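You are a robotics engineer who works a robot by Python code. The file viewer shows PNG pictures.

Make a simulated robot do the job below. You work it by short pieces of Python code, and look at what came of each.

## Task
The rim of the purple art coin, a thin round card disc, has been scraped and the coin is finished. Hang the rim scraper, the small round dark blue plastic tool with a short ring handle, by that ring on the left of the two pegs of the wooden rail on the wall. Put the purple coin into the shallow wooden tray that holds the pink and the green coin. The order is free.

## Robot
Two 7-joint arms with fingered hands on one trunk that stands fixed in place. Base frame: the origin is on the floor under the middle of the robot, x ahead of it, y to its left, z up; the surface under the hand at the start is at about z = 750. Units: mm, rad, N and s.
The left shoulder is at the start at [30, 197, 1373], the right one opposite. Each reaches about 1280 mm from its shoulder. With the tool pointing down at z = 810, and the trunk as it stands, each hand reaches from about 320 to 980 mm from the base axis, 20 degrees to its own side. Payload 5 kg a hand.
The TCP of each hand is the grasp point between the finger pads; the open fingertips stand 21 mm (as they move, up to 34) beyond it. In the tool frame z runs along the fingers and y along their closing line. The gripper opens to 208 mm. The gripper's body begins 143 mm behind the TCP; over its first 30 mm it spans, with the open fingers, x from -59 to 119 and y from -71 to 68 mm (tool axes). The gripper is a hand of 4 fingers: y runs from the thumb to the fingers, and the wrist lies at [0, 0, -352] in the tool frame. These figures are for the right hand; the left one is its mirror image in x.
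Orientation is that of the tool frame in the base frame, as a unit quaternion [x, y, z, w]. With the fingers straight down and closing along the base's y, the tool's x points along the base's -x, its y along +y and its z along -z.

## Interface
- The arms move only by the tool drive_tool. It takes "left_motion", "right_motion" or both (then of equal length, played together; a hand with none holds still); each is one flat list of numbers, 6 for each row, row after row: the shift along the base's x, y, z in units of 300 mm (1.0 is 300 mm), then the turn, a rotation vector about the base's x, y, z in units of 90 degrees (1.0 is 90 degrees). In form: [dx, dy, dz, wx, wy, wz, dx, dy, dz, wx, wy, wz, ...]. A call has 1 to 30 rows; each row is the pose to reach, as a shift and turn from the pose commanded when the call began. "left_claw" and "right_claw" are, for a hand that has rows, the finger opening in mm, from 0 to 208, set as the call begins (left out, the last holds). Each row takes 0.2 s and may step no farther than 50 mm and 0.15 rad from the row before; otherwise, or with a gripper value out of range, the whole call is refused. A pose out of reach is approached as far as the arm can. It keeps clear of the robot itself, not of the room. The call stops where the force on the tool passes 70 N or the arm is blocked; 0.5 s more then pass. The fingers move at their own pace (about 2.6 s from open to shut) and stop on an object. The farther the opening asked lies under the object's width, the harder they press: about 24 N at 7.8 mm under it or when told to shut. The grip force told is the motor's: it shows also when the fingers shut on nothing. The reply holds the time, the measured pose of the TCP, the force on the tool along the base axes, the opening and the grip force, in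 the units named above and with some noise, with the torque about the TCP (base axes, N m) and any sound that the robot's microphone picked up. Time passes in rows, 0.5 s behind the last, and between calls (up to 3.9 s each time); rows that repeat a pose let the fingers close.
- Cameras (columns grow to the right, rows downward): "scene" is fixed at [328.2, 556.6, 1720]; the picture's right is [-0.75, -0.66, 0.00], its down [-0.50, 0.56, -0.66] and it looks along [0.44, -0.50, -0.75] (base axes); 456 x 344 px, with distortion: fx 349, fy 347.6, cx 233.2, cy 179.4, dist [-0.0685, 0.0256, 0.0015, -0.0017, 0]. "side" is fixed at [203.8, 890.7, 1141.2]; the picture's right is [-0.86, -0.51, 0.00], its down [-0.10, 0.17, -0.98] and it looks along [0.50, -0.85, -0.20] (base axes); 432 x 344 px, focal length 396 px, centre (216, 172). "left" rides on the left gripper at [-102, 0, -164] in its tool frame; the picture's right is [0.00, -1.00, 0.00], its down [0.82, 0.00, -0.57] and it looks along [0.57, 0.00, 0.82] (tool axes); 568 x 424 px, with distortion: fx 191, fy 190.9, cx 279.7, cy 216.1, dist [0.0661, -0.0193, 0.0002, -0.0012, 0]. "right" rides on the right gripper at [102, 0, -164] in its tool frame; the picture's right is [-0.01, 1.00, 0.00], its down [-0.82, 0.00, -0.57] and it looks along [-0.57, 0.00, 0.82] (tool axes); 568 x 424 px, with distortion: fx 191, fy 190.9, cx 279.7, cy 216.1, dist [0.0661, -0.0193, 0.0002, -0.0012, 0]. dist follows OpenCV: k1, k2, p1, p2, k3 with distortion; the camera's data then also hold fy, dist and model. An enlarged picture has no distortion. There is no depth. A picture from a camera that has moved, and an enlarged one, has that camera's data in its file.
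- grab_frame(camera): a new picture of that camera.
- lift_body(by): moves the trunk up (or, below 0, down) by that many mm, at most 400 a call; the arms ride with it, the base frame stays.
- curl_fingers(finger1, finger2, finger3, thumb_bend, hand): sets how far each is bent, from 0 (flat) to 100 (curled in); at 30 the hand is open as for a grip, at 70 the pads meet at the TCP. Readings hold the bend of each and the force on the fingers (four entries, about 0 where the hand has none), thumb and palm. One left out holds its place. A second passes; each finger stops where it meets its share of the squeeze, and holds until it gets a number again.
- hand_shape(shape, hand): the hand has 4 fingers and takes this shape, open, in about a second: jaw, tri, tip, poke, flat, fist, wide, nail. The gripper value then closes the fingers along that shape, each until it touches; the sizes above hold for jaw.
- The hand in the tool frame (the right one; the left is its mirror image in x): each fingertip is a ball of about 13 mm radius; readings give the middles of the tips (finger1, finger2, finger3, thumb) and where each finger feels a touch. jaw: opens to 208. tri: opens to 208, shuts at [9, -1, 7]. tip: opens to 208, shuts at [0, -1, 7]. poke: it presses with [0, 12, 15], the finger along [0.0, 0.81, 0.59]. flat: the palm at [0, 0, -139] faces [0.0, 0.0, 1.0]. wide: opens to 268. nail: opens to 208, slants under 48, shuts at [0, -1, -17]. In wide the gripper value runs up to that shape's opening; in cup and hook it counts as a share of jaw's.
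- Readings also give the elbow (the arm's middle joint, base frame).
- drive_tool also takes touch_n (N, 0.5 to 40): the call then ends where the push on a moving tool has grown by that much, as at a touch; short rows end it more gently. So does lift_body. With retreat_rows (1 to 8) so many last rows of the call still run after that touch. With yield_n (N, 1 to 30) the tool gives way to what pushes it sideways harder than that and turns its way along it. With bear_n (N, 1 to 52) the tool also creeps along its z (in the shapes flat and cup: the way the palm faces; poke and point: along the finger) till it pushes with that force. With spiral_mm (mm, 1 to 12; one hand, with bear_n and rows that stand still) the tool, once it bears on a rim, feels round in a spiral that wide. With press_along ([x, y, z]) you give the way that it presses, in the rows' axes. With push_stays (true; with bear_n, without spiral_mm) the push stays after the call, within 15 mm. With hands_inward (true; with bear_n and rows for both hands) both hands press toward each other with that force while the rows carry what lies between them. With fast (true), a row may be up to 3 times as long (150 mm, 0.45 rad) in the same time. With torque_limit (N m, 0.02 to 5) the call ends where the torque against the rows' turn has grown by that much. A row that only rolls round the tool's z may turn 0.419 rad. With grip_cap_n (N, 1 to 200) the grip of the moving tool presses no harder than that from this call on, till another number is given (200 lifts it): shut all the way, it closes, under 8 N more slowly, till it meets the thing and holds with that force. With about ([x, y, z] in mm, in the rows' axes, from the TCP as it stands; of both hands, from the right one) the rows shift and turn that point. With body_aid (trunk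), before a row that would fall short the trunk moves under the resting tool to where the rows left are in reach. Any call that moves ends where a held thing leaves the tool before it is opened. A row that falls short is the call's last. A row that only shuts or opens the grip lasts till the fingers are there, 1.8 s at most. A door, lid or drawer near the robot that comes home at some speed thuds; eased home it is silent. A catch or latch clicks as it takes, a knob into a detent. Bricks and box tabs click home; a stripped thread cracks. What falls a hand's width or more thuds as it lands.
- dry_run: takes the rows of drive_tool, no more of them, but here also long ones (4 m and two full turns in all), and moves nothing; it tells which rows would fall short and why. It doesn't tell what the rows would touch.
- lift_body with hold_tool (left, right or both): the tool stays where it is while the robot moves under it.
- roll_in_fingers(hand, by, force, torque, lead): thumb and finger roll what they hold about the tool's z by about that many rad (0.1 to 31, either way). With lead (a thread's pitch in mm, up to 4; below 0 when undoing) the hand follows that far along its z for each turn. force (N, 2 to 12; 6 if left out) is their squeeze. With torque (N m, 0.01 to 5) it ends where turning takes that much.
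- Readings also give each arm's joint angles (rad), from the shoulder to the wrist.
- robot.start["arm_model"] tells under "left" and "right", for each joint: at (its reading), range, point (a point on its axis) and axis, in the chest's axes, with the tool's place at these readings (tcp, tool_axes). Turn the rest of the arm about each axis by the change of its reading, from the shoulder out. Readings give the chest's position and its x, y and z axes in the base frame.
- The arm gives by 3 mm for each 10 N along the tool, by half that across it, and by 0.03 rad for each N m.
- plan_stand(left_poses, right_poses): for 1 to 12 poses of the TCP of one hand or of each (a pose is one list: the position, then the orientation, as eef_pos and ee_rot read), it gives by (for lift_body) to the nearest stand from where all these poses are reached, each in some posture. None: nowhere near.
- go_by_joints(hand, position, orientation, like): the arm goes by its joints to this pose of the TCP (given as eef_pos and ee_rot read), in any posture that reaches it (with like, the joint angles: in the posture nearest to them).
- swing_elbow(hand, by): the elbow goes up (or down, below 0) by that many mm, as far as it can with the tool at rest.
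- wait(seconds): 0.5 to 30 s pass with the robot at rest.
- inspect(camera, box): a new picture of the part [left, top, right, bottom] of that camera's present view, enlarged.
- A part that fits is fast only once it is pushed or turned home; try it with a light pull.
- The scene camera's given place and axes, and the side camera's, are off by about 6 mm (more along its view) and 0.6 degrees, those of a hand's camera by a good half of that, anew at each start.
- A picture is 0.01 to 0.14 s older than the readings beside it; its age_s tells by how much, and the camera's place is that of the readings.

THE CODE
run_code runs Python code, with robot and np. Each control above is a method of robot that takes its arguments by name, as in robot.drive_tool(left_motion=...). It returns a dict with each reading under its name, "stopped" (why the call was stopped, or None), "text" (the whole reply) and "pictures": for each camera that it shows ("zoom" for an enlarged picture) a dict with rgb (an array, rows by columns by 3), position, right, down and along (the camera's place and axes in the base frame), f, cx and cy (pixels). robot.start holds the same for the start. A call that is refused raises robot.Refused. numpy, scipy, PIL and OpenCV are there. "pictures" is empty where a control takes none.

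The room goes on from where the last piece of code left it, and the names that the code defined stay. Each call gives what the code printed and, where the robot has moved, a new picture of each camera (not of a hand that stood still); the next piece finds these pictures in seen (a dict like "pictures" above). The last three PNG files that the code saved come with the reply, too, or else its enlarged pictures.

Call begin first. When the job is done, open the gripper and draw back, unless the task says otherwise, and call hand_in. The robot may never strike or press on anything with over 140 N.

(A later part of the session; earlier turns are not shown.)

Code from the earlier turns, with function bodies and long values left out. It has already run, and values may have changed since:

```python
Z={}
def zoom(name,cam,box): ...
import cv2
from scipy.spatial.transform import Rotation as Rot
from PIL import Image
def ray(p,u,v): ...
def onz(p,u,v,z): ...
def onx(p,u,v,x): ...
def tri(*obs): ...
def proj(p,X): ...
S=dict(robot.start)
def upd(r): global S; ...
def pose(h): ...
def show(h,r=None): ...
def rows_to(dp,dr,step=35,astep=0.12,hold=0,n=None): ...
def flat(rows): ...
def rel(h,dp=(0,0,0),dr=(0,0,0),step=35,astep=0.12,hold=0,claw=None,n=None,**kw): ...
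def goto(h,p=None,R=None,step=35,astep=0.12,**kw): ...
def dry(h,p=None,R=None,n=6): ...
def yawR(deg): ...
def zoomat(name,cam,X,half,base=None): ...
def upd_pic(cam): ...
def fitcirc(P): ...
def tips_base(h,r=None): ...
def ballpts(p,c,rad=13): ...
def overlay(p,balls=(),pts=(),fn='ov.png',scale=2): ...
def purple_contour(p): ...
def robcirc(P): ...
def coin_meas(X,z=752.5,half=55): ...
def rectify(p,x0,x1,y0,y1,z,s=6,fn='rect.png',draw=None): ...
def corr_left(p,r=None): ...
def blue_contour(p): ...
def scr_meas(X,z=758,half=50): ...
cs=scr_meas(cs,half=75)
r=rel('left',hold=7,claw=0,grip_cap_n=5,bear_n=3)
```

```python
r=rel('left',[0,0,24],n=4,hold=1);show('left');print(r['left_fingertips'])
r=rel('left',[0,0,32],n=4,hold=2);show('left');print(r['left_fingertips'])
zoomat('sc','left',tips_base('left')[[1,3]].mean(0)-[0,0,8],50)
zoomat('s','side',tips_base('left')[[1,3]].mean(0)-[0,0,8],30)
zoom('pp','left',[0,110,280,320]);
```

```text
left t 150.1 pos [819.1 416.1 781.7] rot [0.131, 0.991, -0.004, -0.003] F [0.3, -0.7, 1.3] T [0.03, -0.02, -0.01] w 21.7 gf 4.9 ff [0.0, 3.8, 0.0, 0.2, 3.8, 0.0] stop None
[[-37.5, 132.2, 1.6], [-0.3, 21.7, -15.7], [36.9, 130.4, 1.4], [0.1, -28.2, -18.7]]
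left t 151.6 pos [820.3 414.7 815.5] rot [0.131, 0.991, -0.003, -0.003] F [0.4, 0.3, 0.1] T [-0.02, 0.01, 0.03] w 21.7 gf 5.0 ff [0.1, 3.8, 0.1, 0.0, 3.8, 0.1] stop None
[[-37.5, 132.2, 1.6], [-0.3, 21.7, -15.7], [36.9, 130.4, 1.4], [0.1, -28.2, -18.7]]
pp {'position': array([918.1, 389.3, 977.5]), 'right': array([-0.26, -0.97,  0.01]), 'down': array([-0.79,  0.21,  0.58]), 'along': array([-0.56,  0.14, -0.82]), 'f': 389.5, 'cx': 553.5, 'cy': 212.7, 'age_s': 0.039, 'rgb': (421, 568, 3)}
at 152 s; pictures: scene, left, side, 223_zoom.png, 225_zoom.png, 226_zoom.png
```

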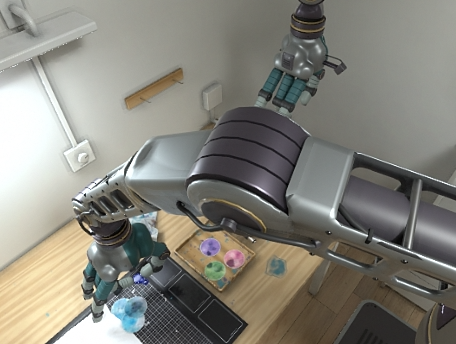

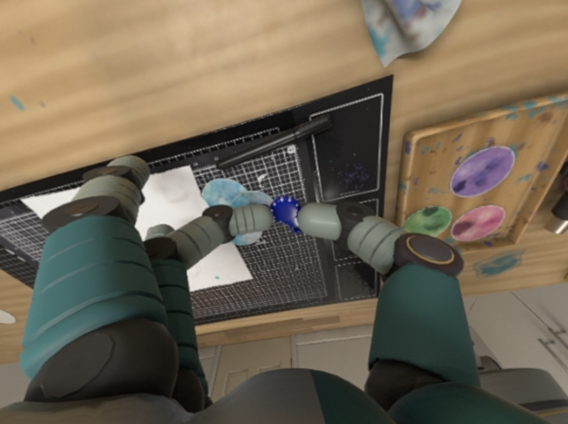

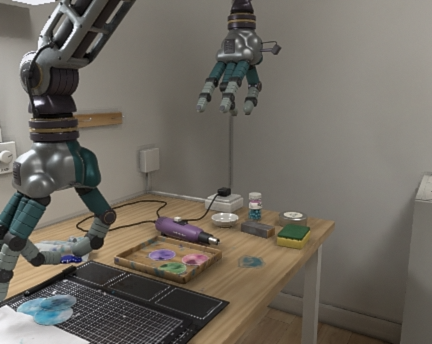

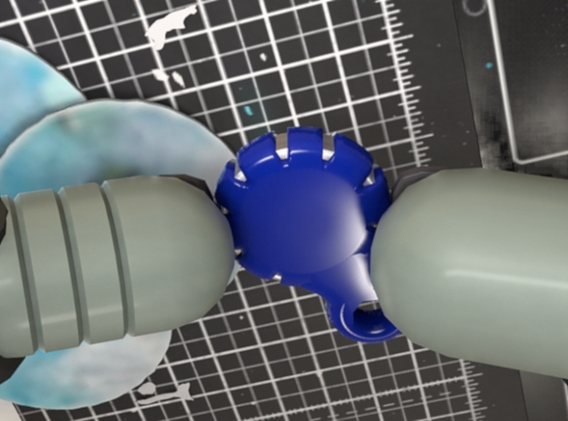

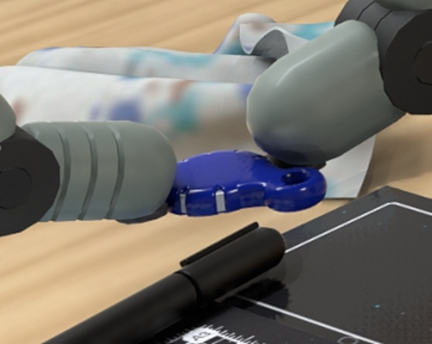

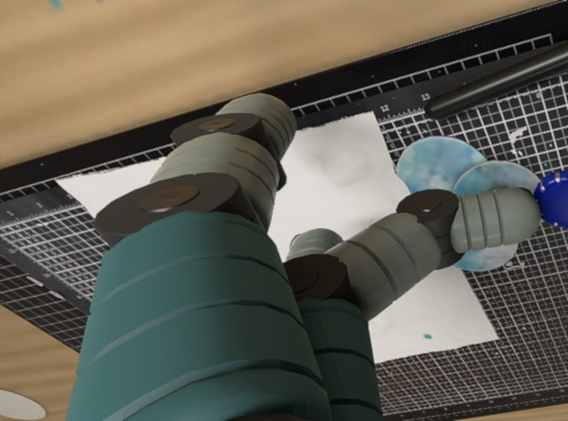

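```python
p=seen['left']
print('paper now',[onz(p,*uv,754) for uv in [(190,165),(253,280),(20,197)]])
p0=robot.start['pictures']['left']
print('paper start',[onz(p0,*uv,754) for uv in [(243,83),(258,169),(155,85),(190,174)]])
z=Z['pp'];print([onz(z,*uv,754) for uv in [(373,112),(499,338),(55,179)]])
zc=corr_left(Z['sc']);pp,R=pose('left')
def in_tool_plane(h,pic,u,v,zt,P=None):
    pp,R=P or pose(h);o,d=ray(pic,u,v);o=R.inv().apply(o-pp);d=R.inv().apply(d)
    return o+d*(zt-o[2])/d[2]
for zt in (-8,-5,-2):
    print(zt,'hole top',in_tool_plane('left',zc,367,318,zt),'body top',in_tool_plane('left',zc,303,215,zt))
def Rhang(roll,pitch=0):
    # tool z forward (pitched down by pitch), tool x up, then rolled about tool z
    R0=Rot.from_matrix(np.array([[0,0,1],[0,-1,0],[1,0,0]]).T)
    return Rot.from_euler('y',pitch,degrees=True)*R0*Rot.from_euler('z',roll,degrees=True)
Rh=Rhang(31,10);print(Rh.as_matrix(),Rh.apply([np.cos(np.radians(31)),-np.sin(np.radians(31)),0]))
print(robot.plan_stand(left_poses=[[1050,48,1045]+list(Rh.as_quat()),[1165,48,1035]+list(Rh.as_quat())])['text'])
print(S['left_joint angles'])
```

```text
paper now [array([864.89, 511.3 , 754.  ]), array([639.12, 512.72, 754.  ]), array([879.2 , 733.87, 754.  ])]
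paper start [array([876.97, 550.02, 754.  ]), array([657.34, 527.71, 754.  ]), array([868.33, 766.76, 754.  ]), array([638.1 , 746.27, 754.  ])]
[array([864.09, 512.39, 754.  ]), array([644.65, 511.32, 754.  ]), array([877.24, 735.8 , 754.  ])]
-8 hole top [ 20.08 -14.24  -8.  ] body top [-1.88 -2.45 -8.  ]
-5 hole top [ 22.45 -14.55  -5.  ] body top [ 0.06 -2.53 -5.  ]
-2 hole top [ 24.82 -14.86  -2.  ] body top [ 2.   -2.61 -2.  ]
[[ 0.15 -0.09  0.98]
 [-0.52 -0.86 -0.  ]
 [ 0.84 -0.51 -0.17]] [ 0.17 -0.    0.98]
by: -200.0
[0.264, 1.21, -0.152, 1.049, -0.262, 0.799, 1.171]
at 152 s; pictures: scene, side
```

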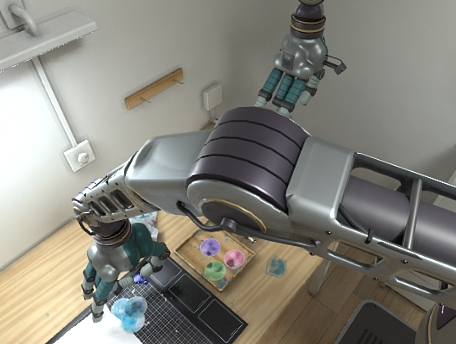

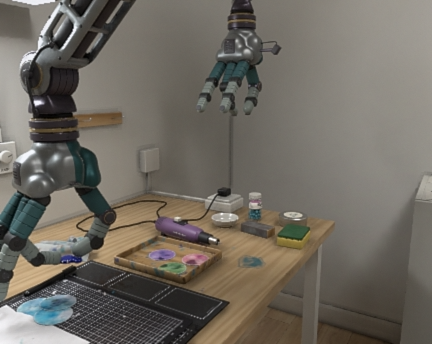

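```python
from scipy.optimize import least_squares
AM=robot.start['arm_model']
def fk(h,q,chest=None):
    m=AM[h];Rr=np.eye(3);t=np.zeros(3);pts=[]
    for i in range(7):
        a=np.array(m['axis'][i]);pt=np.array(m['point'][i])
        pts.append(Rr@pt+t)
        Ri=Rot.from_rotvec(a*(q[i]-m['at'][i])).as_matrix()
        t=t+Rr@(pt-Ri@pt);Rr=Rr@Ri
    C=np.array(S['chest axes']).T;c=np.array(S['chest position'] if chest is None else chest)
    return c+C@(Rr@np.array(m['tcp'])+t),Rot.from_matrix(C@Rr@np.array(m['tool_axes']).T),[c+C@x for x in pts]
print(fk('left',S['left_joint angles'])[0],S['left_eef_pos'],fk('left',S['left_joint angles'])[1].as_quat())
def ik(h,p,R,q0,chest=None):
    rg=np.array(AM[h]['range'])
    def f(q):
        pp,RR,_=fk(h,q,chest);return np.r_[pp-p,300*(RR*R.inv()).as_rotvec(),0.5*(q-q0)]
    s=least_squares(f,np.clip(q0,rg[:,0]+.06,rg[:,1]-.06),bounds=(rg[:,0]+.05,rg[:,1]-.05))
    return s.x,np.linalg.norm(s.fun[:6])
for pitch in [0,10,20,30]:
  for q0 in [np.array([0,1.2,-0.2,1.0,-0.3,-0.8,-2.]),np.array([0,1.2,-0.2,1.0,-1.5,0.8,-1.]),np.array([0,1.2,-0.2,1.0,1.5,0.8,2.])]:
    q,e=ik('left',np.array([1160,48,1035]),Rhang(31,pitch),q0);print(pitch,q,round(e,1),fk('left',q)[2][3])
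dry('left',[900,250,1000],yawR(-190),n=8)
```

```text
[813.74 414.35 818.05] [820.3, 414.7, 815.5] [ 0.13  0.99 -0.   -0.  ]
0 [-0.1   1.57 -0.14  0.93  0.12 -0.92 -2.39] 0.0 [ 506.85  143.53 1346.71]
0 [-0.26  1.62 -0.49  0.93 -2.81  0.88  0.98] 0.0 [ 495.24   78.69 1348.45]
0 [0.25 1.65 0.62 0.93 2.81 0.88 0.26] 0.0 [ 495.24  258.11 1269.56]
10 [-0.17  1.47 -0.22  1.03  0.24 -0.73 -2.4 ] 0.0 [ 505.11  132.49 1404.11]
10 [-0.3   1.51 -0.49  1.03 -2.81  0.69  0.97] 0.0 [ 494.51   77.61 1403.53]
10 [ 0.46  1.89  1.36  1.03  2.81  0.69 -0.56] 0.0 [ 453.    296.99 1167.93]
20 [-0.28  1.42 -0.4   1.04  0.38 -0.47 -2.33] 0.0 [ 495.16   99.28 1443.16]
20 [ 0.11  1.41  0.38  1.04 -2.81  0.62  0.05] 0.0 [ 507.86  241.24 1392.87]
20 [-0.6   2.   -1.74  1.03  2.81  0.37  2.95] 5.7 [ 415.27  -68.97 1262.29]
30 [-0.41  1.45 -0.7   0.97  0.18 -0.14 -1.86] 0.0 [ 481.2    50.77 1450.18]
30 [ 0.03  1.36  0.28  0.97 -2.33  0.46 -0.28] 0.0 [ 506.76  217.96 1427.25]
30 [-0.02  1.35  0.17  0.97  0.83 -0.41  2.95] 0.0 [ 505.84  200.95 1438.17]
every row is in reach
left fingertips at the last pose, as now bent (base frame): [[839.0, 126.0, 998.0], [895.0, 228.0, 1015.0], [912.0, 114.0, 997.0], [903.0, 278.0, 1018.0]]
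at 152 s; pictures: scene, side
```

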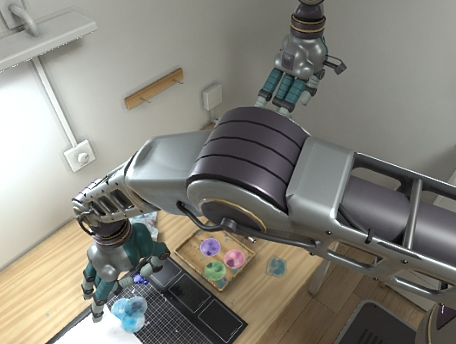

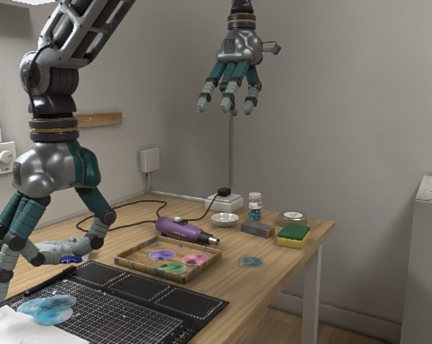

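```python
r=goto('right',[740,-360,1100],yawR(0));show('right')
r=goto('left',[820,380,950],yawR(-15),step=15);show('left')
r=rel('left',[0,-40,15],[0,0,np.radians(-100)],astep=0.1);show('left')
r=rel('left',[0,-40,15],[0,0,np.radians(-100)],astep=0.1,hold=1);show('left');print(r['left_joint angles'],r['left_fingertips'])
def jpath(h,q1,n):
    q0=np.array(S[h+'_joint angles']);p0,R0,_=fk(h,q0);rows=[]
    for i in range(1,n+1):
        p,R,_=fk(h,q0+(q1-q0)*i/n);rows.append(np.r_[(p-p0)/300,(R*R0.inv()).as_rotvec()/(np.pi/2)])
    return rows
q1,e=ik('left',np.array([1020,48,1060]),Rhang(31,15),np.array([-0.1,1.3,-0.15,1.3,0,-0.8,-2.3]));print(q1,e)
rows=jpath('left',q1,26)
A=np.array(rows);print(pose('left')[0]+A[::3,:3]*300,np.abs(np.diff(A[:,:3]*300,axis=0)).max())
print(robot.dry_run(left_motion=flat(rows))['text'])
```

```text
right t 153.2 pos [ 740.1 -362.3 1101.4] rot [0.002, 1.0, 0.0, -0.001] F [0.3, 0.4, 0.0] T [-0.03, 0.01, -0.03] w 56.7 gf 0.0 ff [0.1, 0.0, 0.0, 0.0, 0.0, 0.0] stop None
left t 155.7 pos [819.  379.3 950.7] rot [0.128, 0.992, 0.001, 0.001] F [0.3, 0.0, -0.1] T [-0.03, -0.05, -0.01] w 21.7 gf 5.1 ff [0.1, 3.9, 0.0, 0.1, 3.8, 0.0] stop None
left t 160.5 pos [817.3 340.7 963.4] rot [0.841, 0.541, -0.003, 0.0] F [0.1, 0.2, -0.4] T [0.02, -0.04, -0.01] w 21.7 gf 5.3 ff [0.1, 3.8, 0.1, 0.1, 3.8, 0.0] stop None
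left t 164.7 pos [817.6 299.6 977.2] rot [0.954, -0.298, -0.002, 0.001] F [-0.2, -0.6, 0.3] T [0.02, -0.01, 0.03] w 21.7 gf 5.2 ff [0.0, 3.7, 0.0, 0.0, 3.8, 0.0] stop None
[0.419, 1.019, 0.499, 1.278, -0.911, 1.066, -1.798] [[-37.5, 132.2, 1.6], [-0.3, 21.7, -15.7], [37.0, 131.5, 3.1], [0.1, -28.2, -18.7]]
[-0.22  1.19 -0.16  1.6   0.25 -0.95 -2.41] 0.0005932391680420299
[[ 829.41  267.39  968.48]
 [ 861.96  176.98  950.58]
 [ 892.1   100.08  943.08]
 [ 921.46   40.71  943.48]
 [ 950.37    1.34  949.86]
 [ 977.81  -17.18  961.49]
 [1001.55  -15.68  979.01]
 [1018.6     3.25 1004.22]
 [1025.67   35.26 1039.43]] 31.320320205507045
every row is in reach
left fingertips at the last pose, as now bent (base frame): [[1001.0, -46.0, 958.0], [1007.0, 29.0, 1049.0], [1019.0, -83.0, 1020.0], [1011.0, 72.0, 1074.0]]
at 165 s; pictures: scene, right, left, side
```

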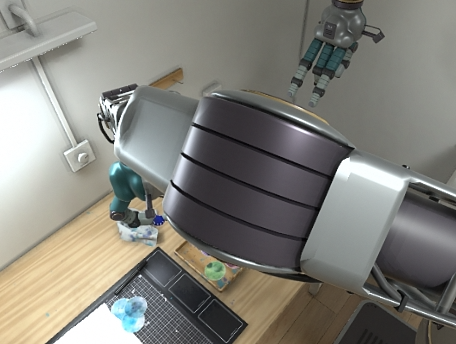

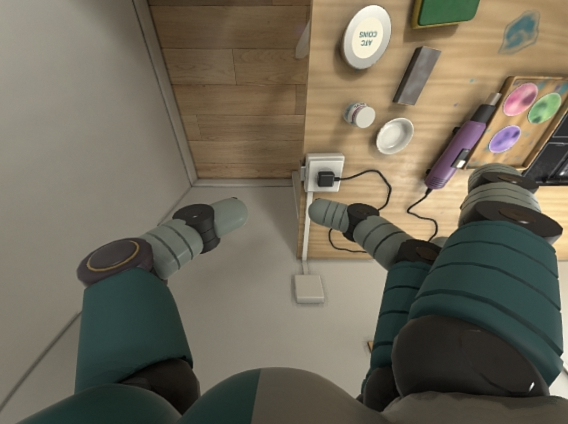

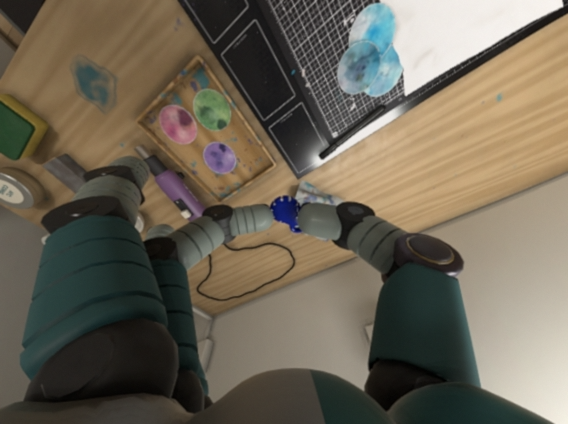

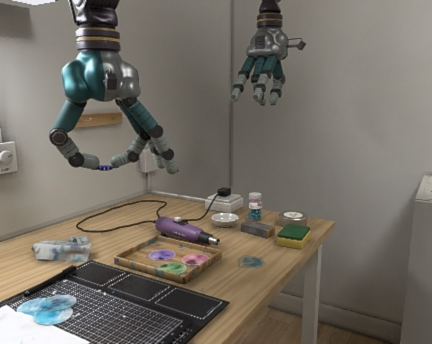

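```python
zoomat('s','side',tips_base('left')[[1,3]].mean(0)-[0,0,10],25)
r=upd(robot.drive_tool(left_motion=flat(rows+[rows[-1]]*2)));show('left');print(r['left_joint angles'],r['left_elbow'],r['left_fingertips'],r['chest position'])
zoomat('sc','left',tips_base('left')[[1,3]].mean(0),60);
```

```text
left t 171.2 pos [1025.6   47.8 1053.4] rot [0.766, -0.214, 0.582, -0.166] F [-0.3, 0.1, -0.7] T [0.0, 0.01, -0.01] w 21.2 gf 4.7 ff [0.0, 3.5, 0.0, 0.0, 3.4, 0.1] stop None
[-0.691, 1.447, -0.85, 1.604, 0.3, -0.782, -1.7] [417.8, -53.3, 1496.3] [[-36.8, 131.0, 2.2], [-0.3, 21.7, -15.7], [37.0, 131.5, 3.1], [0.1, -28.2, -18.7]] [6.6, -1.8, 1368.7]
at 171 s; pictures: scene, left, side, 239_zoom.png, 242_zoom.png
```

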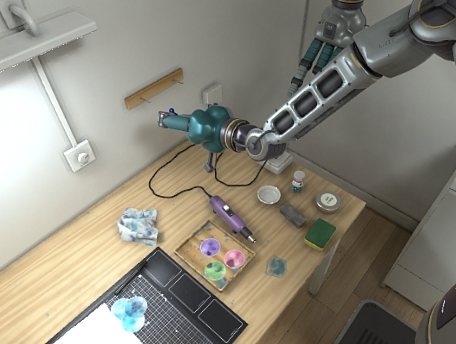

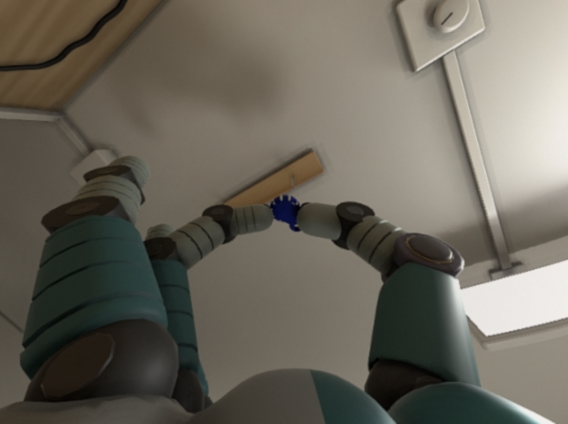

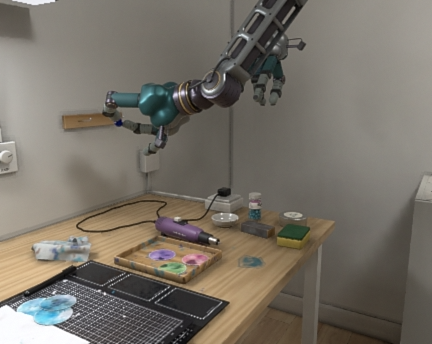

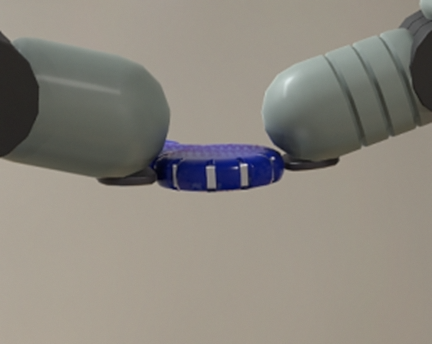

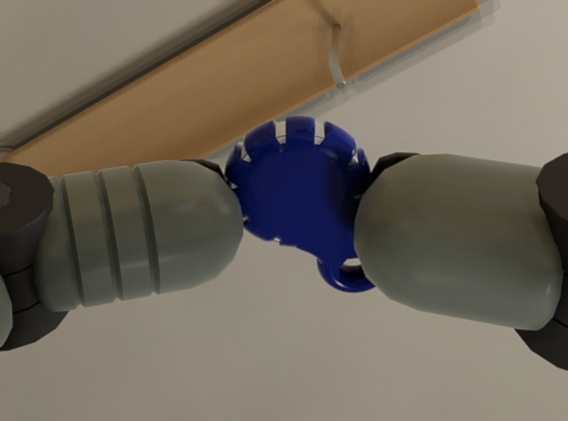

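```python
peg=np.array([1133,48,1064.])
def campose(C,target,off_deg=5,up=(0,0,1)):
    d=np.array(target,float)-C;d/=np.linalg.norm(d)
    x=-(np.array(up)-d*(d@np.array(up)));x/=np.linalg.norm(x)
    y=np.cross(d,x);R=Rot.from_matrix(np.array([x,y,d]).T)*Rot.from_euler('y',off_deg,degrees=True)
    return np.array(C)-R.apply([102,0,-164]),R
pR,RR=campose(np.array([915,-260,1140.]),peg,0);print(pR,RR.as_matrix(),pR+RR.apply([0,0,-352]))
r=upd(robot.hand_shape(shape='fist',hand='right'))
dry('right',pR,RR,n=8)
q,e=ik('right',pR,RR,np.array(S['right_joint angles']));print(q,e,fk('right',q)[2])
print(fk('left',S['left_joint angles'])[2])
```

```text
[1019.52 -112.33 1207.61] [[-0.11 -0.82  0.57]
 [-0.16  0.58  0.8 ]
 [-0.98  0.   -0.2 ]] [ 820.16 -393.99 1277.11]
every row is in reach
right fingertips at the last pose, as now bent (base frame): [[983.0, -276.0, 1201.0], [1021.0, -93.0, 1204.0], [991.0, -268.0, 1274.0], [1026.0, -112.0, 1207.0]]
[ 0.81  1.49  1.4   1.15 -0.53  0.63 -2.87] 0.0034404994750125485 [array([  29.82, -138.52, 1202.95]), array([  29.87, -200.05, 1369.93]), array([ 128.88, -300.79, 1344.48]), array([ 390.84, -506.17, 1288.16]), array([ 538.01, -497.33, 1279.05]), array([ 819.97, -394.12, 1277.17]), array([ 859.69, -338.14, 1263.38])]
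[array([  29.82,  133.18, 1203.71]), array([  29.85,  193.65, 1371.04]), array([ 139.56,  114.49, 1418.86]), array([ 418.97,  -58.55, 1496.29]), array([ 525.56,  -40.81, 1395.55]), array([ 680.34,   46.63, 1153.52]), array([ 747.92,   46.98, 1135.26])]
at 173 s; pictures: scene, right, side
```

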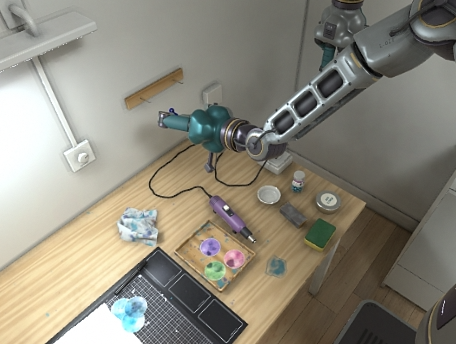

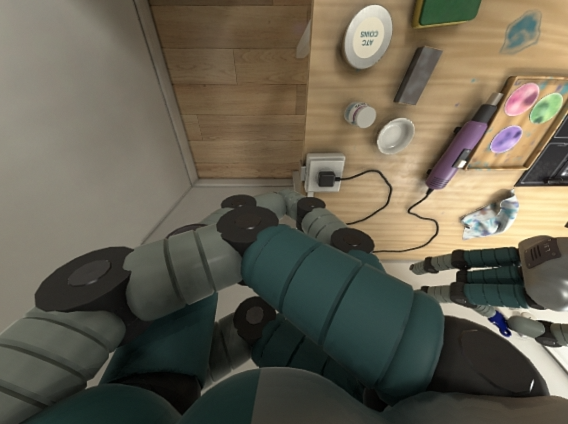

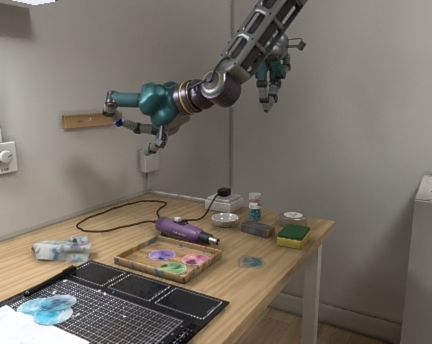

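```python
print('room corner',onz(seen['right'],193,183,0))
dry('right',[930,-240,1215],RR,n=8)
r=goto('right',[930,-240,1215],RR,step=25,astep=0.1);show('right');print(r['right_joint angles'],r['right_elbow'])
r=goto('right',pR,RR,step=20,hold=2);show('right');print(r['right_joint angles'],r['right_elbow']);show('left')
zoomat('pr','right',peg+[20,0,-5],32)
zoomat('ps','scene',peg+[20,0,-5],25)
zoomat('pd','side',peg+[20,0,-5],25);
```

```text
room corner [1228.73 -987.91    0.  ]
every row is in reach
right fingertips at the last pose, as now bent (base frame): [[894.0, -403.0, 1208.0], [931.0, -221.0, 1212.0], [901.0, -396.0, 1282.0], [936.0, -240.0, 1214.0]]
right t 176.7 pos [ 930.7 -239.4 1214.9] rot [-0.361, 0.684, 0.292, 0.562] F [0.7, 0.3, -0.2] T [-0.01, -0.02, 0.01] w 0.0 gf 0.1 ff [0.0, 0.0, 0.0, 0.0, 0.0, 0.1] stop None
[1.087, 1.447, 1.471, 1.347, -0.513, 0.735, -2.902] [289.4, -595.0, 1291.3]
right t 179.9 pos [1017.2 -110.6 1209.6] rot [-0.351, 0.688, 0.29, 0.565] F [-0.2, 0.5, 0.8] T [0.0, 0.03, 0.0] w 0.0 gf 0.2 ff [0.0, 0.0, 0.1, 0.1, 0.0, 0.2] stop None
[0.833, 1.51, 1.436, 1.203, -0.595, 0.609, -2.817] [384.0, -509.8, 1278.5]
left t 179.9 pos [1025.4   48.2 1055.3] rot [0.766, -0.214, 0.583, -0.165] F [-1.1, -0.5, 0.1] T [0.02, -0.02, 0.0] w 21.2 gf 4.9 ff [0.0, 3.4, 0.1, 0.0, 3.4, 0.0] stop None
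at 180 s; pictures: scene, right, side, 251_zoom.png, 253_zoom.png, 255_zoom.png
```

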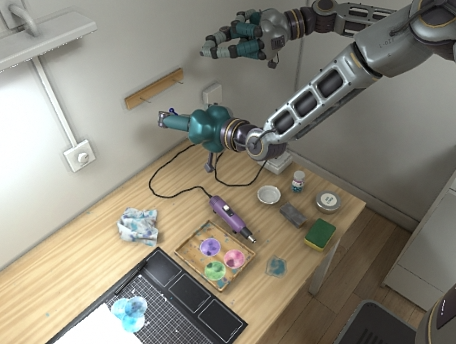

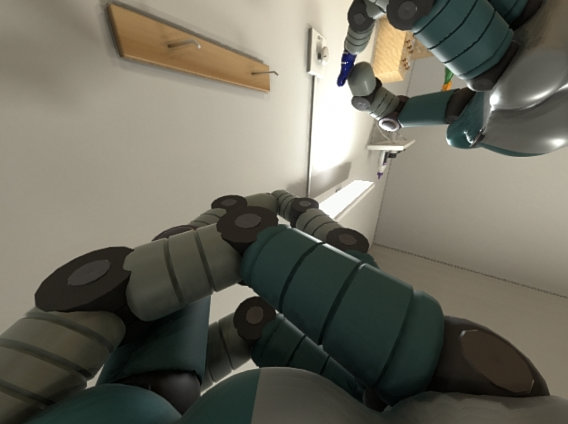

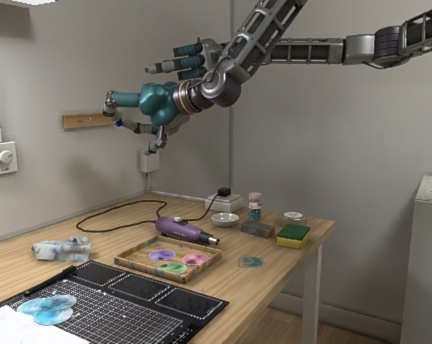

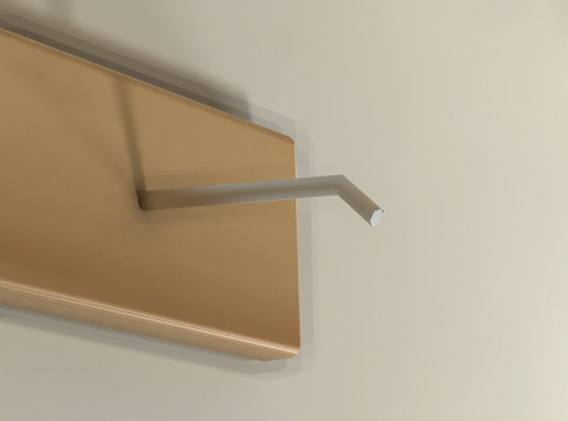

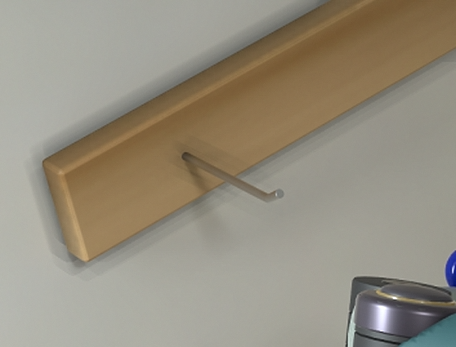

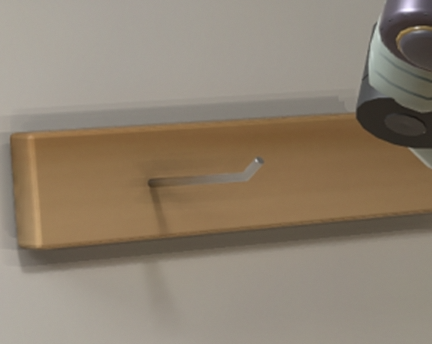

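```python
zl=corr_left(Z['sc'])
obs={'root':[(145,200),(186,156),(152,183),(336,27)],'bend':[(337,186),(270,199),(246,176),(335,62)],'tip':[(377,217),(279,193),(259,160),(341,85)]}
cams=[Z['pr'],Z['ps'],Z['pd'],zl]
PG={}
for k,v in obs.items():
    o=[(c,*uv) for c,uv in zip(cams,v)]
    print(k,'all',tri(*o),'R+S',tri(o[0],o[1]),'R+L',tri(o[0],o[3]),'S+D',tri(o[1],o[2]))
    PG[k]=o
pp,R=pose('left');hole=pp+R.apply([22,-14.5,-4]);print(hole)
zoomat('hr','right',hole-[0,0,10],38)
zoomat('hs','scene',hole-[0,0,10],25)
zoomat('hd','side',hole-[0,0,10],25);
```

```text
root all (array([1187.06,   47.2 , 1051.72]), array([1.07, 3.47, 4.71, 5.08])) R+S (array([1184.74,   44.84, 1052.35]), array([1.2, 1.2])) R+L (array([1190.65,   49.55, 1049.56]), array([2.24, 2.24])) S+D (array([1181.07,   50.12, 1055.96]), array([2.88, 2.88]))
bend all (array([1139.49,   47.16, 1056.02]), array([1.51, 4.3 , 4.45, 5.09])) R+S (array([1137.48,   43.96, 1056.19]), array([1.73, 1.73])) R+L (array([1143.92,   50.24, 1054.13]), array([1.58, 1.58])) S+D (array([1133.15,   49.91, 1060.03]), array([3.09, 3.09]))
tip all (array([1131.66,   47.43, 1062.08]), array([0.71, 3.74, 4.32, 4.29])) R+S (array([1129.66,   44.66, 1062.17]), array([1.12, 1.12])) R+L (array([1134.61,   49.78, 1060.25]), array([1.42, 1.42])) S+D (array([1126.38,   49.93, 1065.82]), array([2.97, 2.97]))
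[1028.53   49.12 1081.75]
at 180 s; pictures: 258_zoom.png, 260_zoom.png, 262_zoom.png
```

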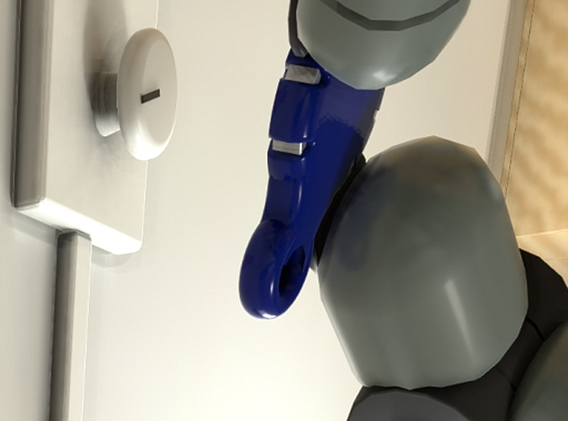

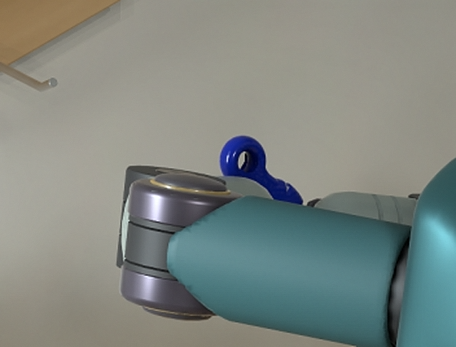

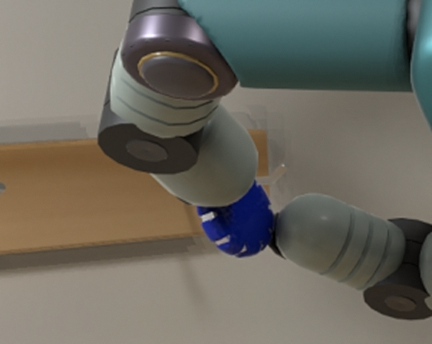

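```python
ring,e=tri((Z['hr'],273,269),(Z['hs'],242.5,159.5));print(ring,e,'in tool',R.inv().apply(ring-pp))
tipRS=tri(*PG['tip'][:2])[0];bendRS=tri(*PG['bend'][:2])[0];rootRS=tri(*PG['root'][:2])[0]
u1=(bendRS-tipRS)/np.linalg.norm(bendRS-tipRS);u2=(rootRS-bendRS)/np.linalg.norm(rootRS-bendRS);print(u1,u2)
u1=np.array([0.79,0,-0.61]);u2=np.array([0.997,0,-0.08])
tgt=tipRS-20*u1
d=tgt-ring;print(d)
dry('left',pp+d+[50,0,-20],None)
r=rel('left',d,step=12,hold=3);show('left');print(r['left_joint angles'],r['left_elbow'],r['chest position'])
def look(tag=''):
    a=zoomat('vr','right',tipRS+[0,0,3],32);b=zoomat('vs','scene',tipRS+[0,0,3],20)
    A=Image.fromarray(a['rgb']).resize((1136,842),Image.BICUBIC);A.save('vr.png')
    B=Image.fromarray(b['rgb']).resize((912,694),Image.BICUBIC);B.save('vs.png')
look()
zoomat('vl','left',tips_base('left')[[1,3]].mean(0),60);Image.fromarray(Z['vl']['rgb']).save('vl.png')
```

```text
[1027.     44.54 1080.3 ] [1.37 1.37] in tool [22.84 -9.65 -5.1 ]
[ 0.79 -0.07 -0.61] [ 1.    0.02 -0.08]
[86.86  0.12 -5.93]
every row is in reach
left fingertips at the last pose, as now bent (base frame): [[1139.0, -45.0, 933.0], [1144.0, 29.0, 1023.0], [1156.0, -83.0, 994.0], [1148.0, 72.0, 1049.0]]
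left t 182.3 pos [1112.4   48.7 1050.5] rot [0.767, -0.214, 0.582, -0.165] F [-0.5, -0.1, -0.2] T [-0.03, 0.02, -0.01] w 21.2 gf 4.7 ff [0.0, 3.5, 0.1, 0.0, 3.4, 0.0] stop None
[-0.581, 1.517, -0.874, 1.306, 0.304, -0.609, -1.723] [448.4, -26.1, 1449.5] [6.5, -2.4, 1368.9]
at 182 s; pictures: scene, left, side, vr.png, vs.png, vl.png
```

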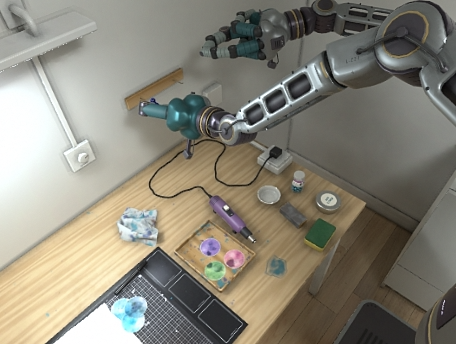

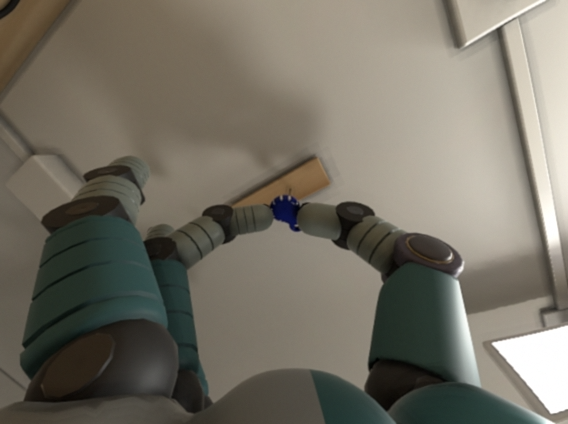

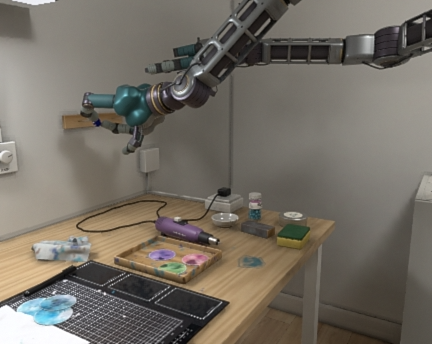

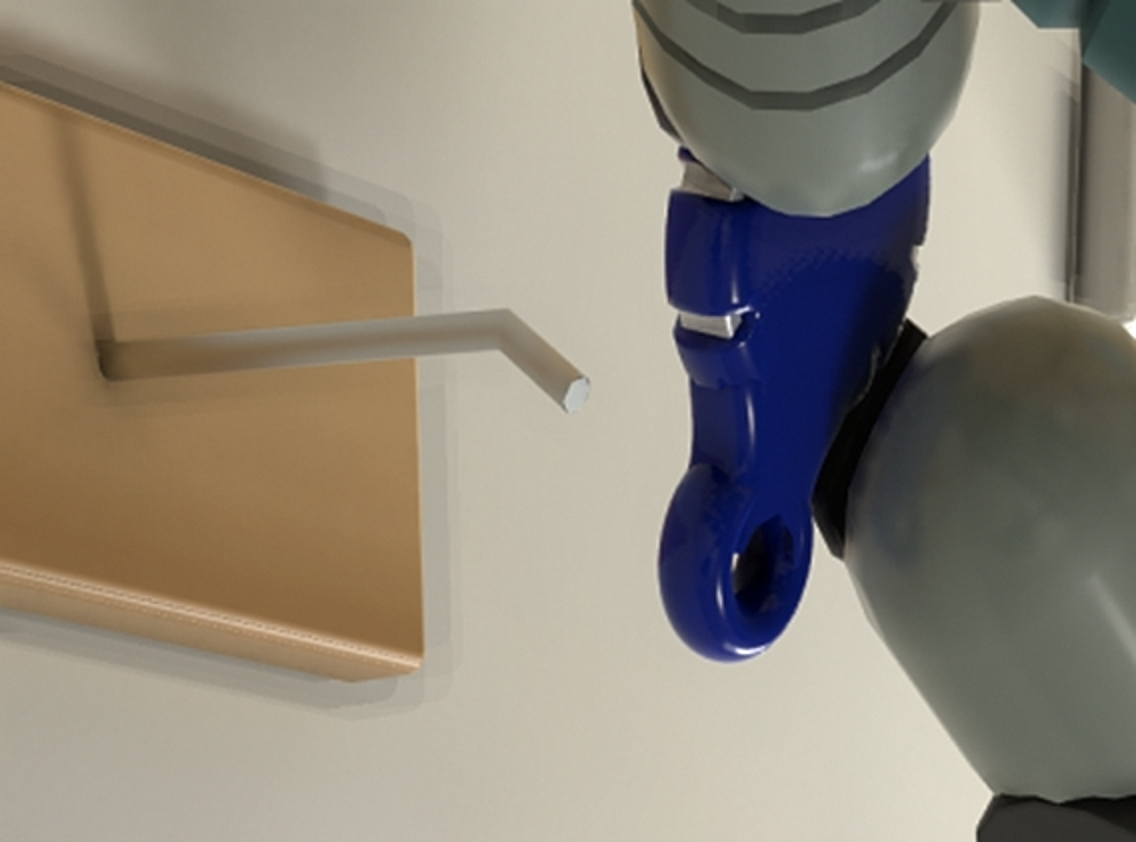

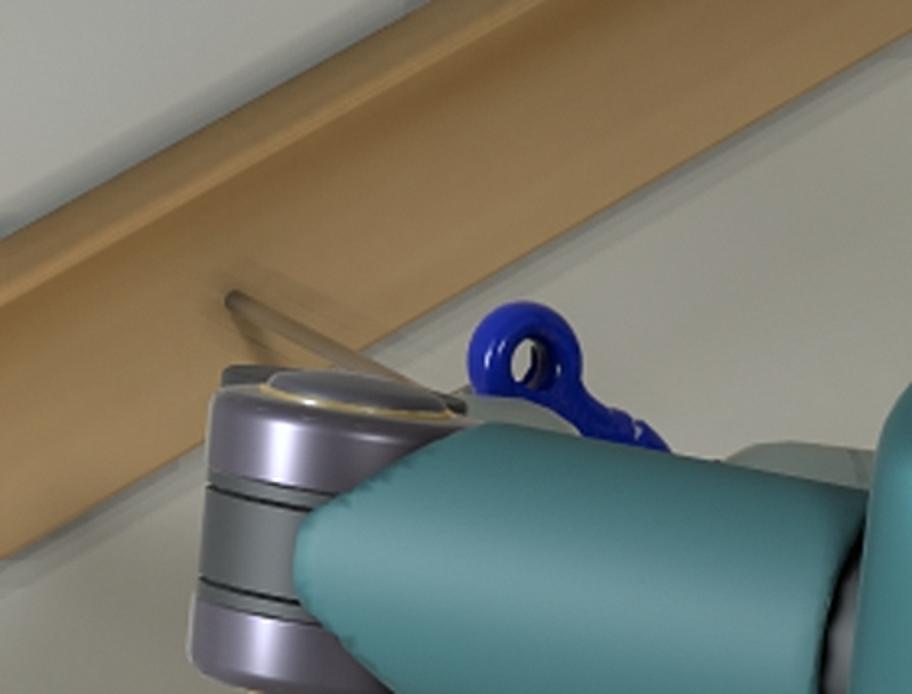

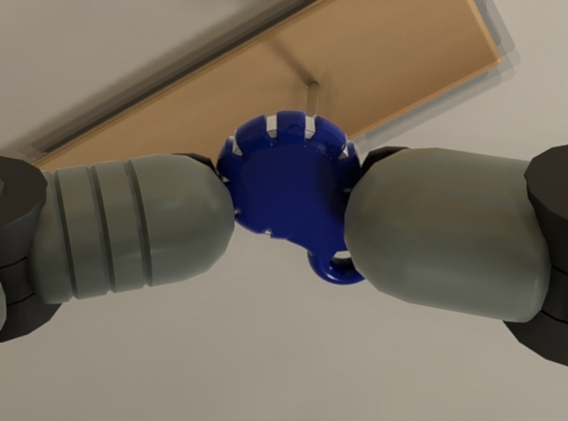

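```python
REF={'vr':Z['vr'],'vs':Z['vs']}
def bluem(p):
    im=p['rgb'].astype(np.float32)
    return np.clip((im[...,2]-np.maximum(im[...,0],im[...,1]))/40,0,1)
def track(ref,cur,uv,box,fn):
    a=fn(ref);b=fn(cur);l,t,r_,bt=[int(round(x)) for x in (uv[0]+box[0],uv[1]+box[1],uv[0]+box[2],uv[1]+box[3])]
    s=cur['f']/ref['f']
    if abs(s-1)>1e-3: b=cv2.resize(b,None,fx=1/s,fy=1/s,interpolation=cv2.INTER_LINEAR)
    M=cv2.matchTemplate(b,a[t:bt,l:r_],cv2.TM_CCOEFF_NORMED);_,mx,_,(x,y)=cv2.minMaxLoc(M)
    def sub(m0,m1,m2):
        dd=m0-2*m1+m2;return 0 if dd==0 else 0.5*(m0-m2)/dd
    dx=sub(*M[y,x-1:x+2]) if 0<x<M.shape[1]-1 else 0;dy=sub(*M[y-1:y+2,x]) if 0<y<M.shape[0]-1 else 0
    return (np.array([x+dx+uv[0]-l,y+dy+uv[1]-t])+.5)*s-.5,mx
gray=lambda p:p['rgb'].astype(np.float32).mean(2)
tip_s=PG['tip'][1]
def offset():
    a,m1=track(REF['vr'],Z['vr'],(367.5,280.3),(-50,-25,45,60),bluem)
    t,m2=track(REF['vr'],Z['vr'],(288.3,197.3),(-260,-110,-150,110),gray)
    b,m3=track(REF['vs'],Z['vs'],(262.3,178.3),(-36,-36,34,12),bluem)
    ring,e1=tri((Z['vr'],*a),(Z['vs'],*b));tip,e2=tri((Z['vr'],*t),tip_s)
    print('px',a,t,b,'scores',round(m1,2),round(m2,2),round(m3,2),'res',e1,e2)
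    print('ring-tip',ring-tip,'tcp',S['left_eef_pos']);return ring-tip
o=offset()
print(PG['bend'][0][1:],PG['tip'][0][1:])
tgt=-9*np.array([0.85,0,-0.52]);print(tgt,tgt-o)
```

```text
px [458.  350.3] [288.3  197.29] [262.3  178.29] scores 1.0 1.0 1.0 res [0.81 0.81] [1.17 1.17]
ring-tip [-29.86   9.46  25.12] tcp [1112.4, 48.7, 1050.5]
(337, 186) (377, 217)
[-7.65 -0.    4.68] [ 22.21  -9.46 -20.44]
at 182 s; pictures: none, as the robot has not moved
```

```python
def track(ref,cur,uv,box,fn):
    a=fn(ref);b=fn(cur);l,t,r_,bt=[int(round(x)) for x in (uv[0]+box[0],uv[1]+box[1],uv[0]+box[2],uv[1]+box[3])]
    s=cur['f']/ref['f']
    if abs(s-1)>1e-3: b=cv2.resize(b,None,fx=1/s,fy=1/s,interpolation=cv2.INTER_LINEAR)
    T=a[t:bt,l:r_]
    M=1-cv2.matchTemplate(b,T,cv2.TM_SQDIFF)/float((T**2).sum()) if fn is bluem else cv2.matchTemplate(b,T,cv2.TM_CCOEFF_NORMED)
    _,mx,_,(x,y)=cv2.minMaxLoc(M)
    def sub(m0,m1,m2):
        dd=m0-2*m1+m2;return 0 if dd==0 else 0.5*(m0-m2)/dd
    dx=sub(*M[y,x-1:x+2]) if 0<x<M.shape[1]-1 else 0;dy=sub(*M[y-1:y+2,x]) if 0<y<M.shape[0]-1 else 0
    return (np.array([x+dx+uv[0]-l,y+dy+uv[1]-t])+.5)*s-.5,mx
o=offset();print(tgt-o)
```

```text
px [367.5 280.3] [288.3  197.29] [262.3  178.29] scores 1.0 1.0 1.0 res [0.96 0.96] [1.17 1.17]
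ring-tip [-16.38   0.71  14.24] tcp [1112.4, 48.7, 1050.5]
[ 8.73 -0.71 -9.56]
at 182 s; pictures: none, as the robot has not moved
```

```python
r=rel('left',np.array([-8,0,5])-o,n=6,hold=3);show('left')
look();o=offset()
```

```text
left t 184.2 pos [1120.6   47.4 1038.3] rot [0.767, -0.214, 0.582, -0.165] F [0.3, 0.3, -0.5] T [0.0, -0.04, -0.01] w 21.2 gf 4.5 ff [0.1, 3.4, 0.1, 0.1, 3.5, 0.1] stop None
px [327.13 209.39] [288.14 197.27] [251.34 201.38] scores 0.98 0.99 1.0 res [1.17 1.17] [1.15 1.15]
ring-tip [-8.12  0.44  2.71] tcp [1120.6, 47.4, 1038.3]
at 184 s; pictures: scene, left, side, vr.png, vs.png
```

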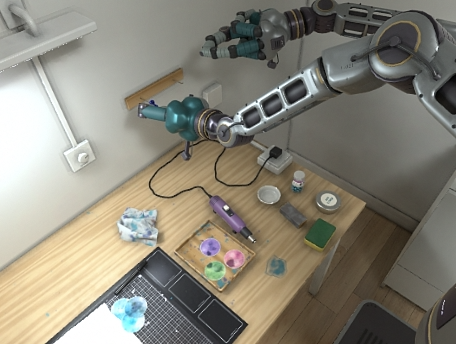

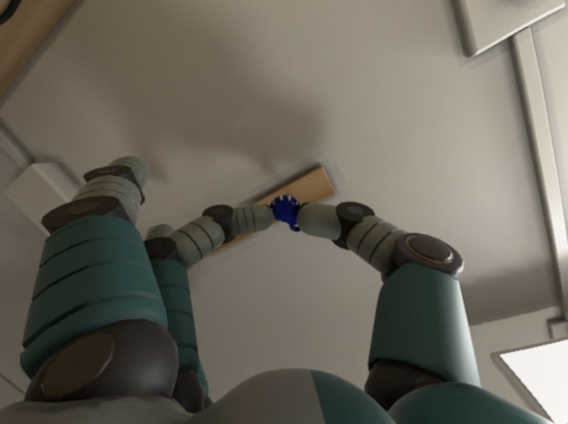

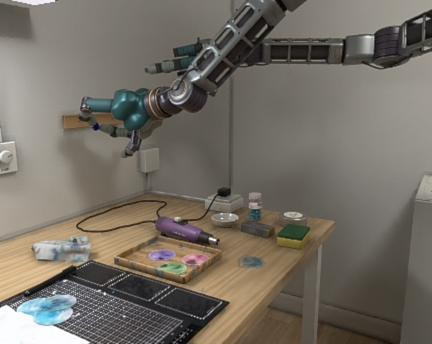

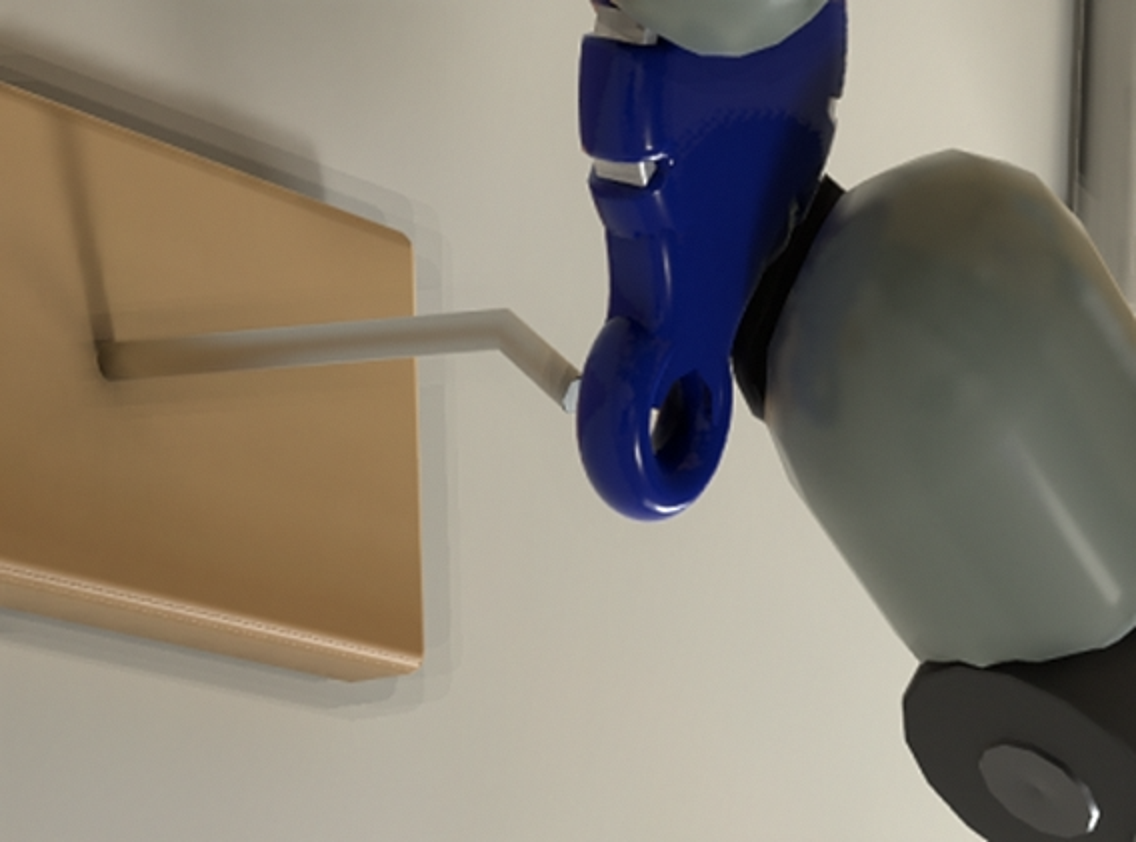

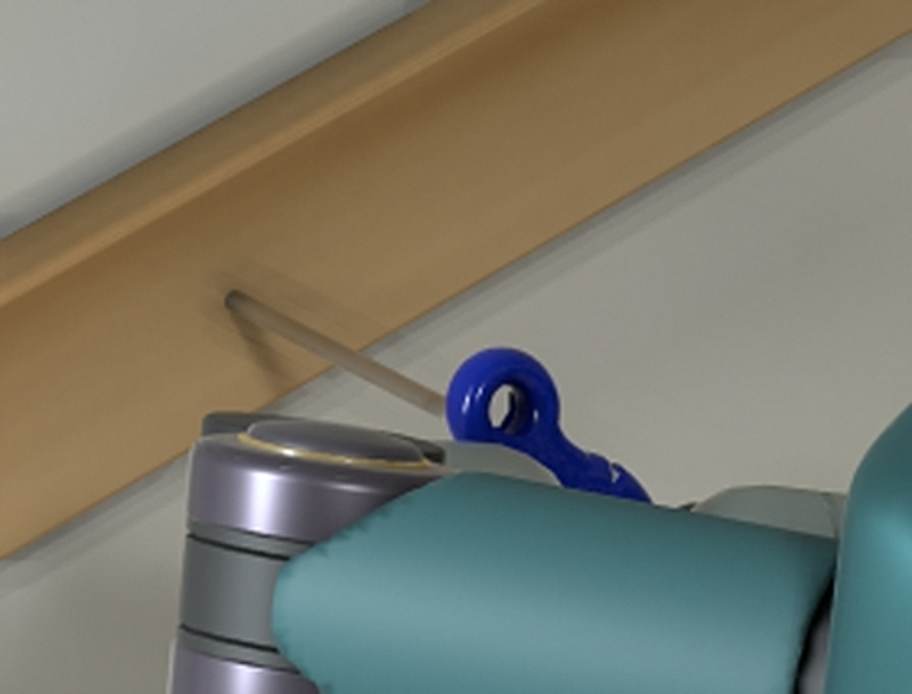

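```python
r=rel('left',np.array([-3,0,1.2])-o,n=5,hold=3);show('left');print(r.get('left_mean force'))
look();o=offset()
```

```text
left t 185.9 pos [1125.6   45.3 1037.3] rot [0.767, -0.214, 0.582, -0.165] F [-0.2, 0.1, -0.1] T [-0.01, 0.01, -0.04] w 21.2 gf 5.2 ff [0.0, 3.3, 0.0, 0.0, 3.3, 0.1] stop None
[0.03, 0.07, 0.06]
px [299.   204.39] [287.83 197.43] [245.91 194.96] scores 0.98 0.99 0.99 res [1.2 1.2] [1.2 1.2]
ring-tip [-3.38 -1.32  1.66] tcp [1125.6, 45.3, 1037.3]
at 186 s; pictures: scene, left, side, vr.png, vs.png
```

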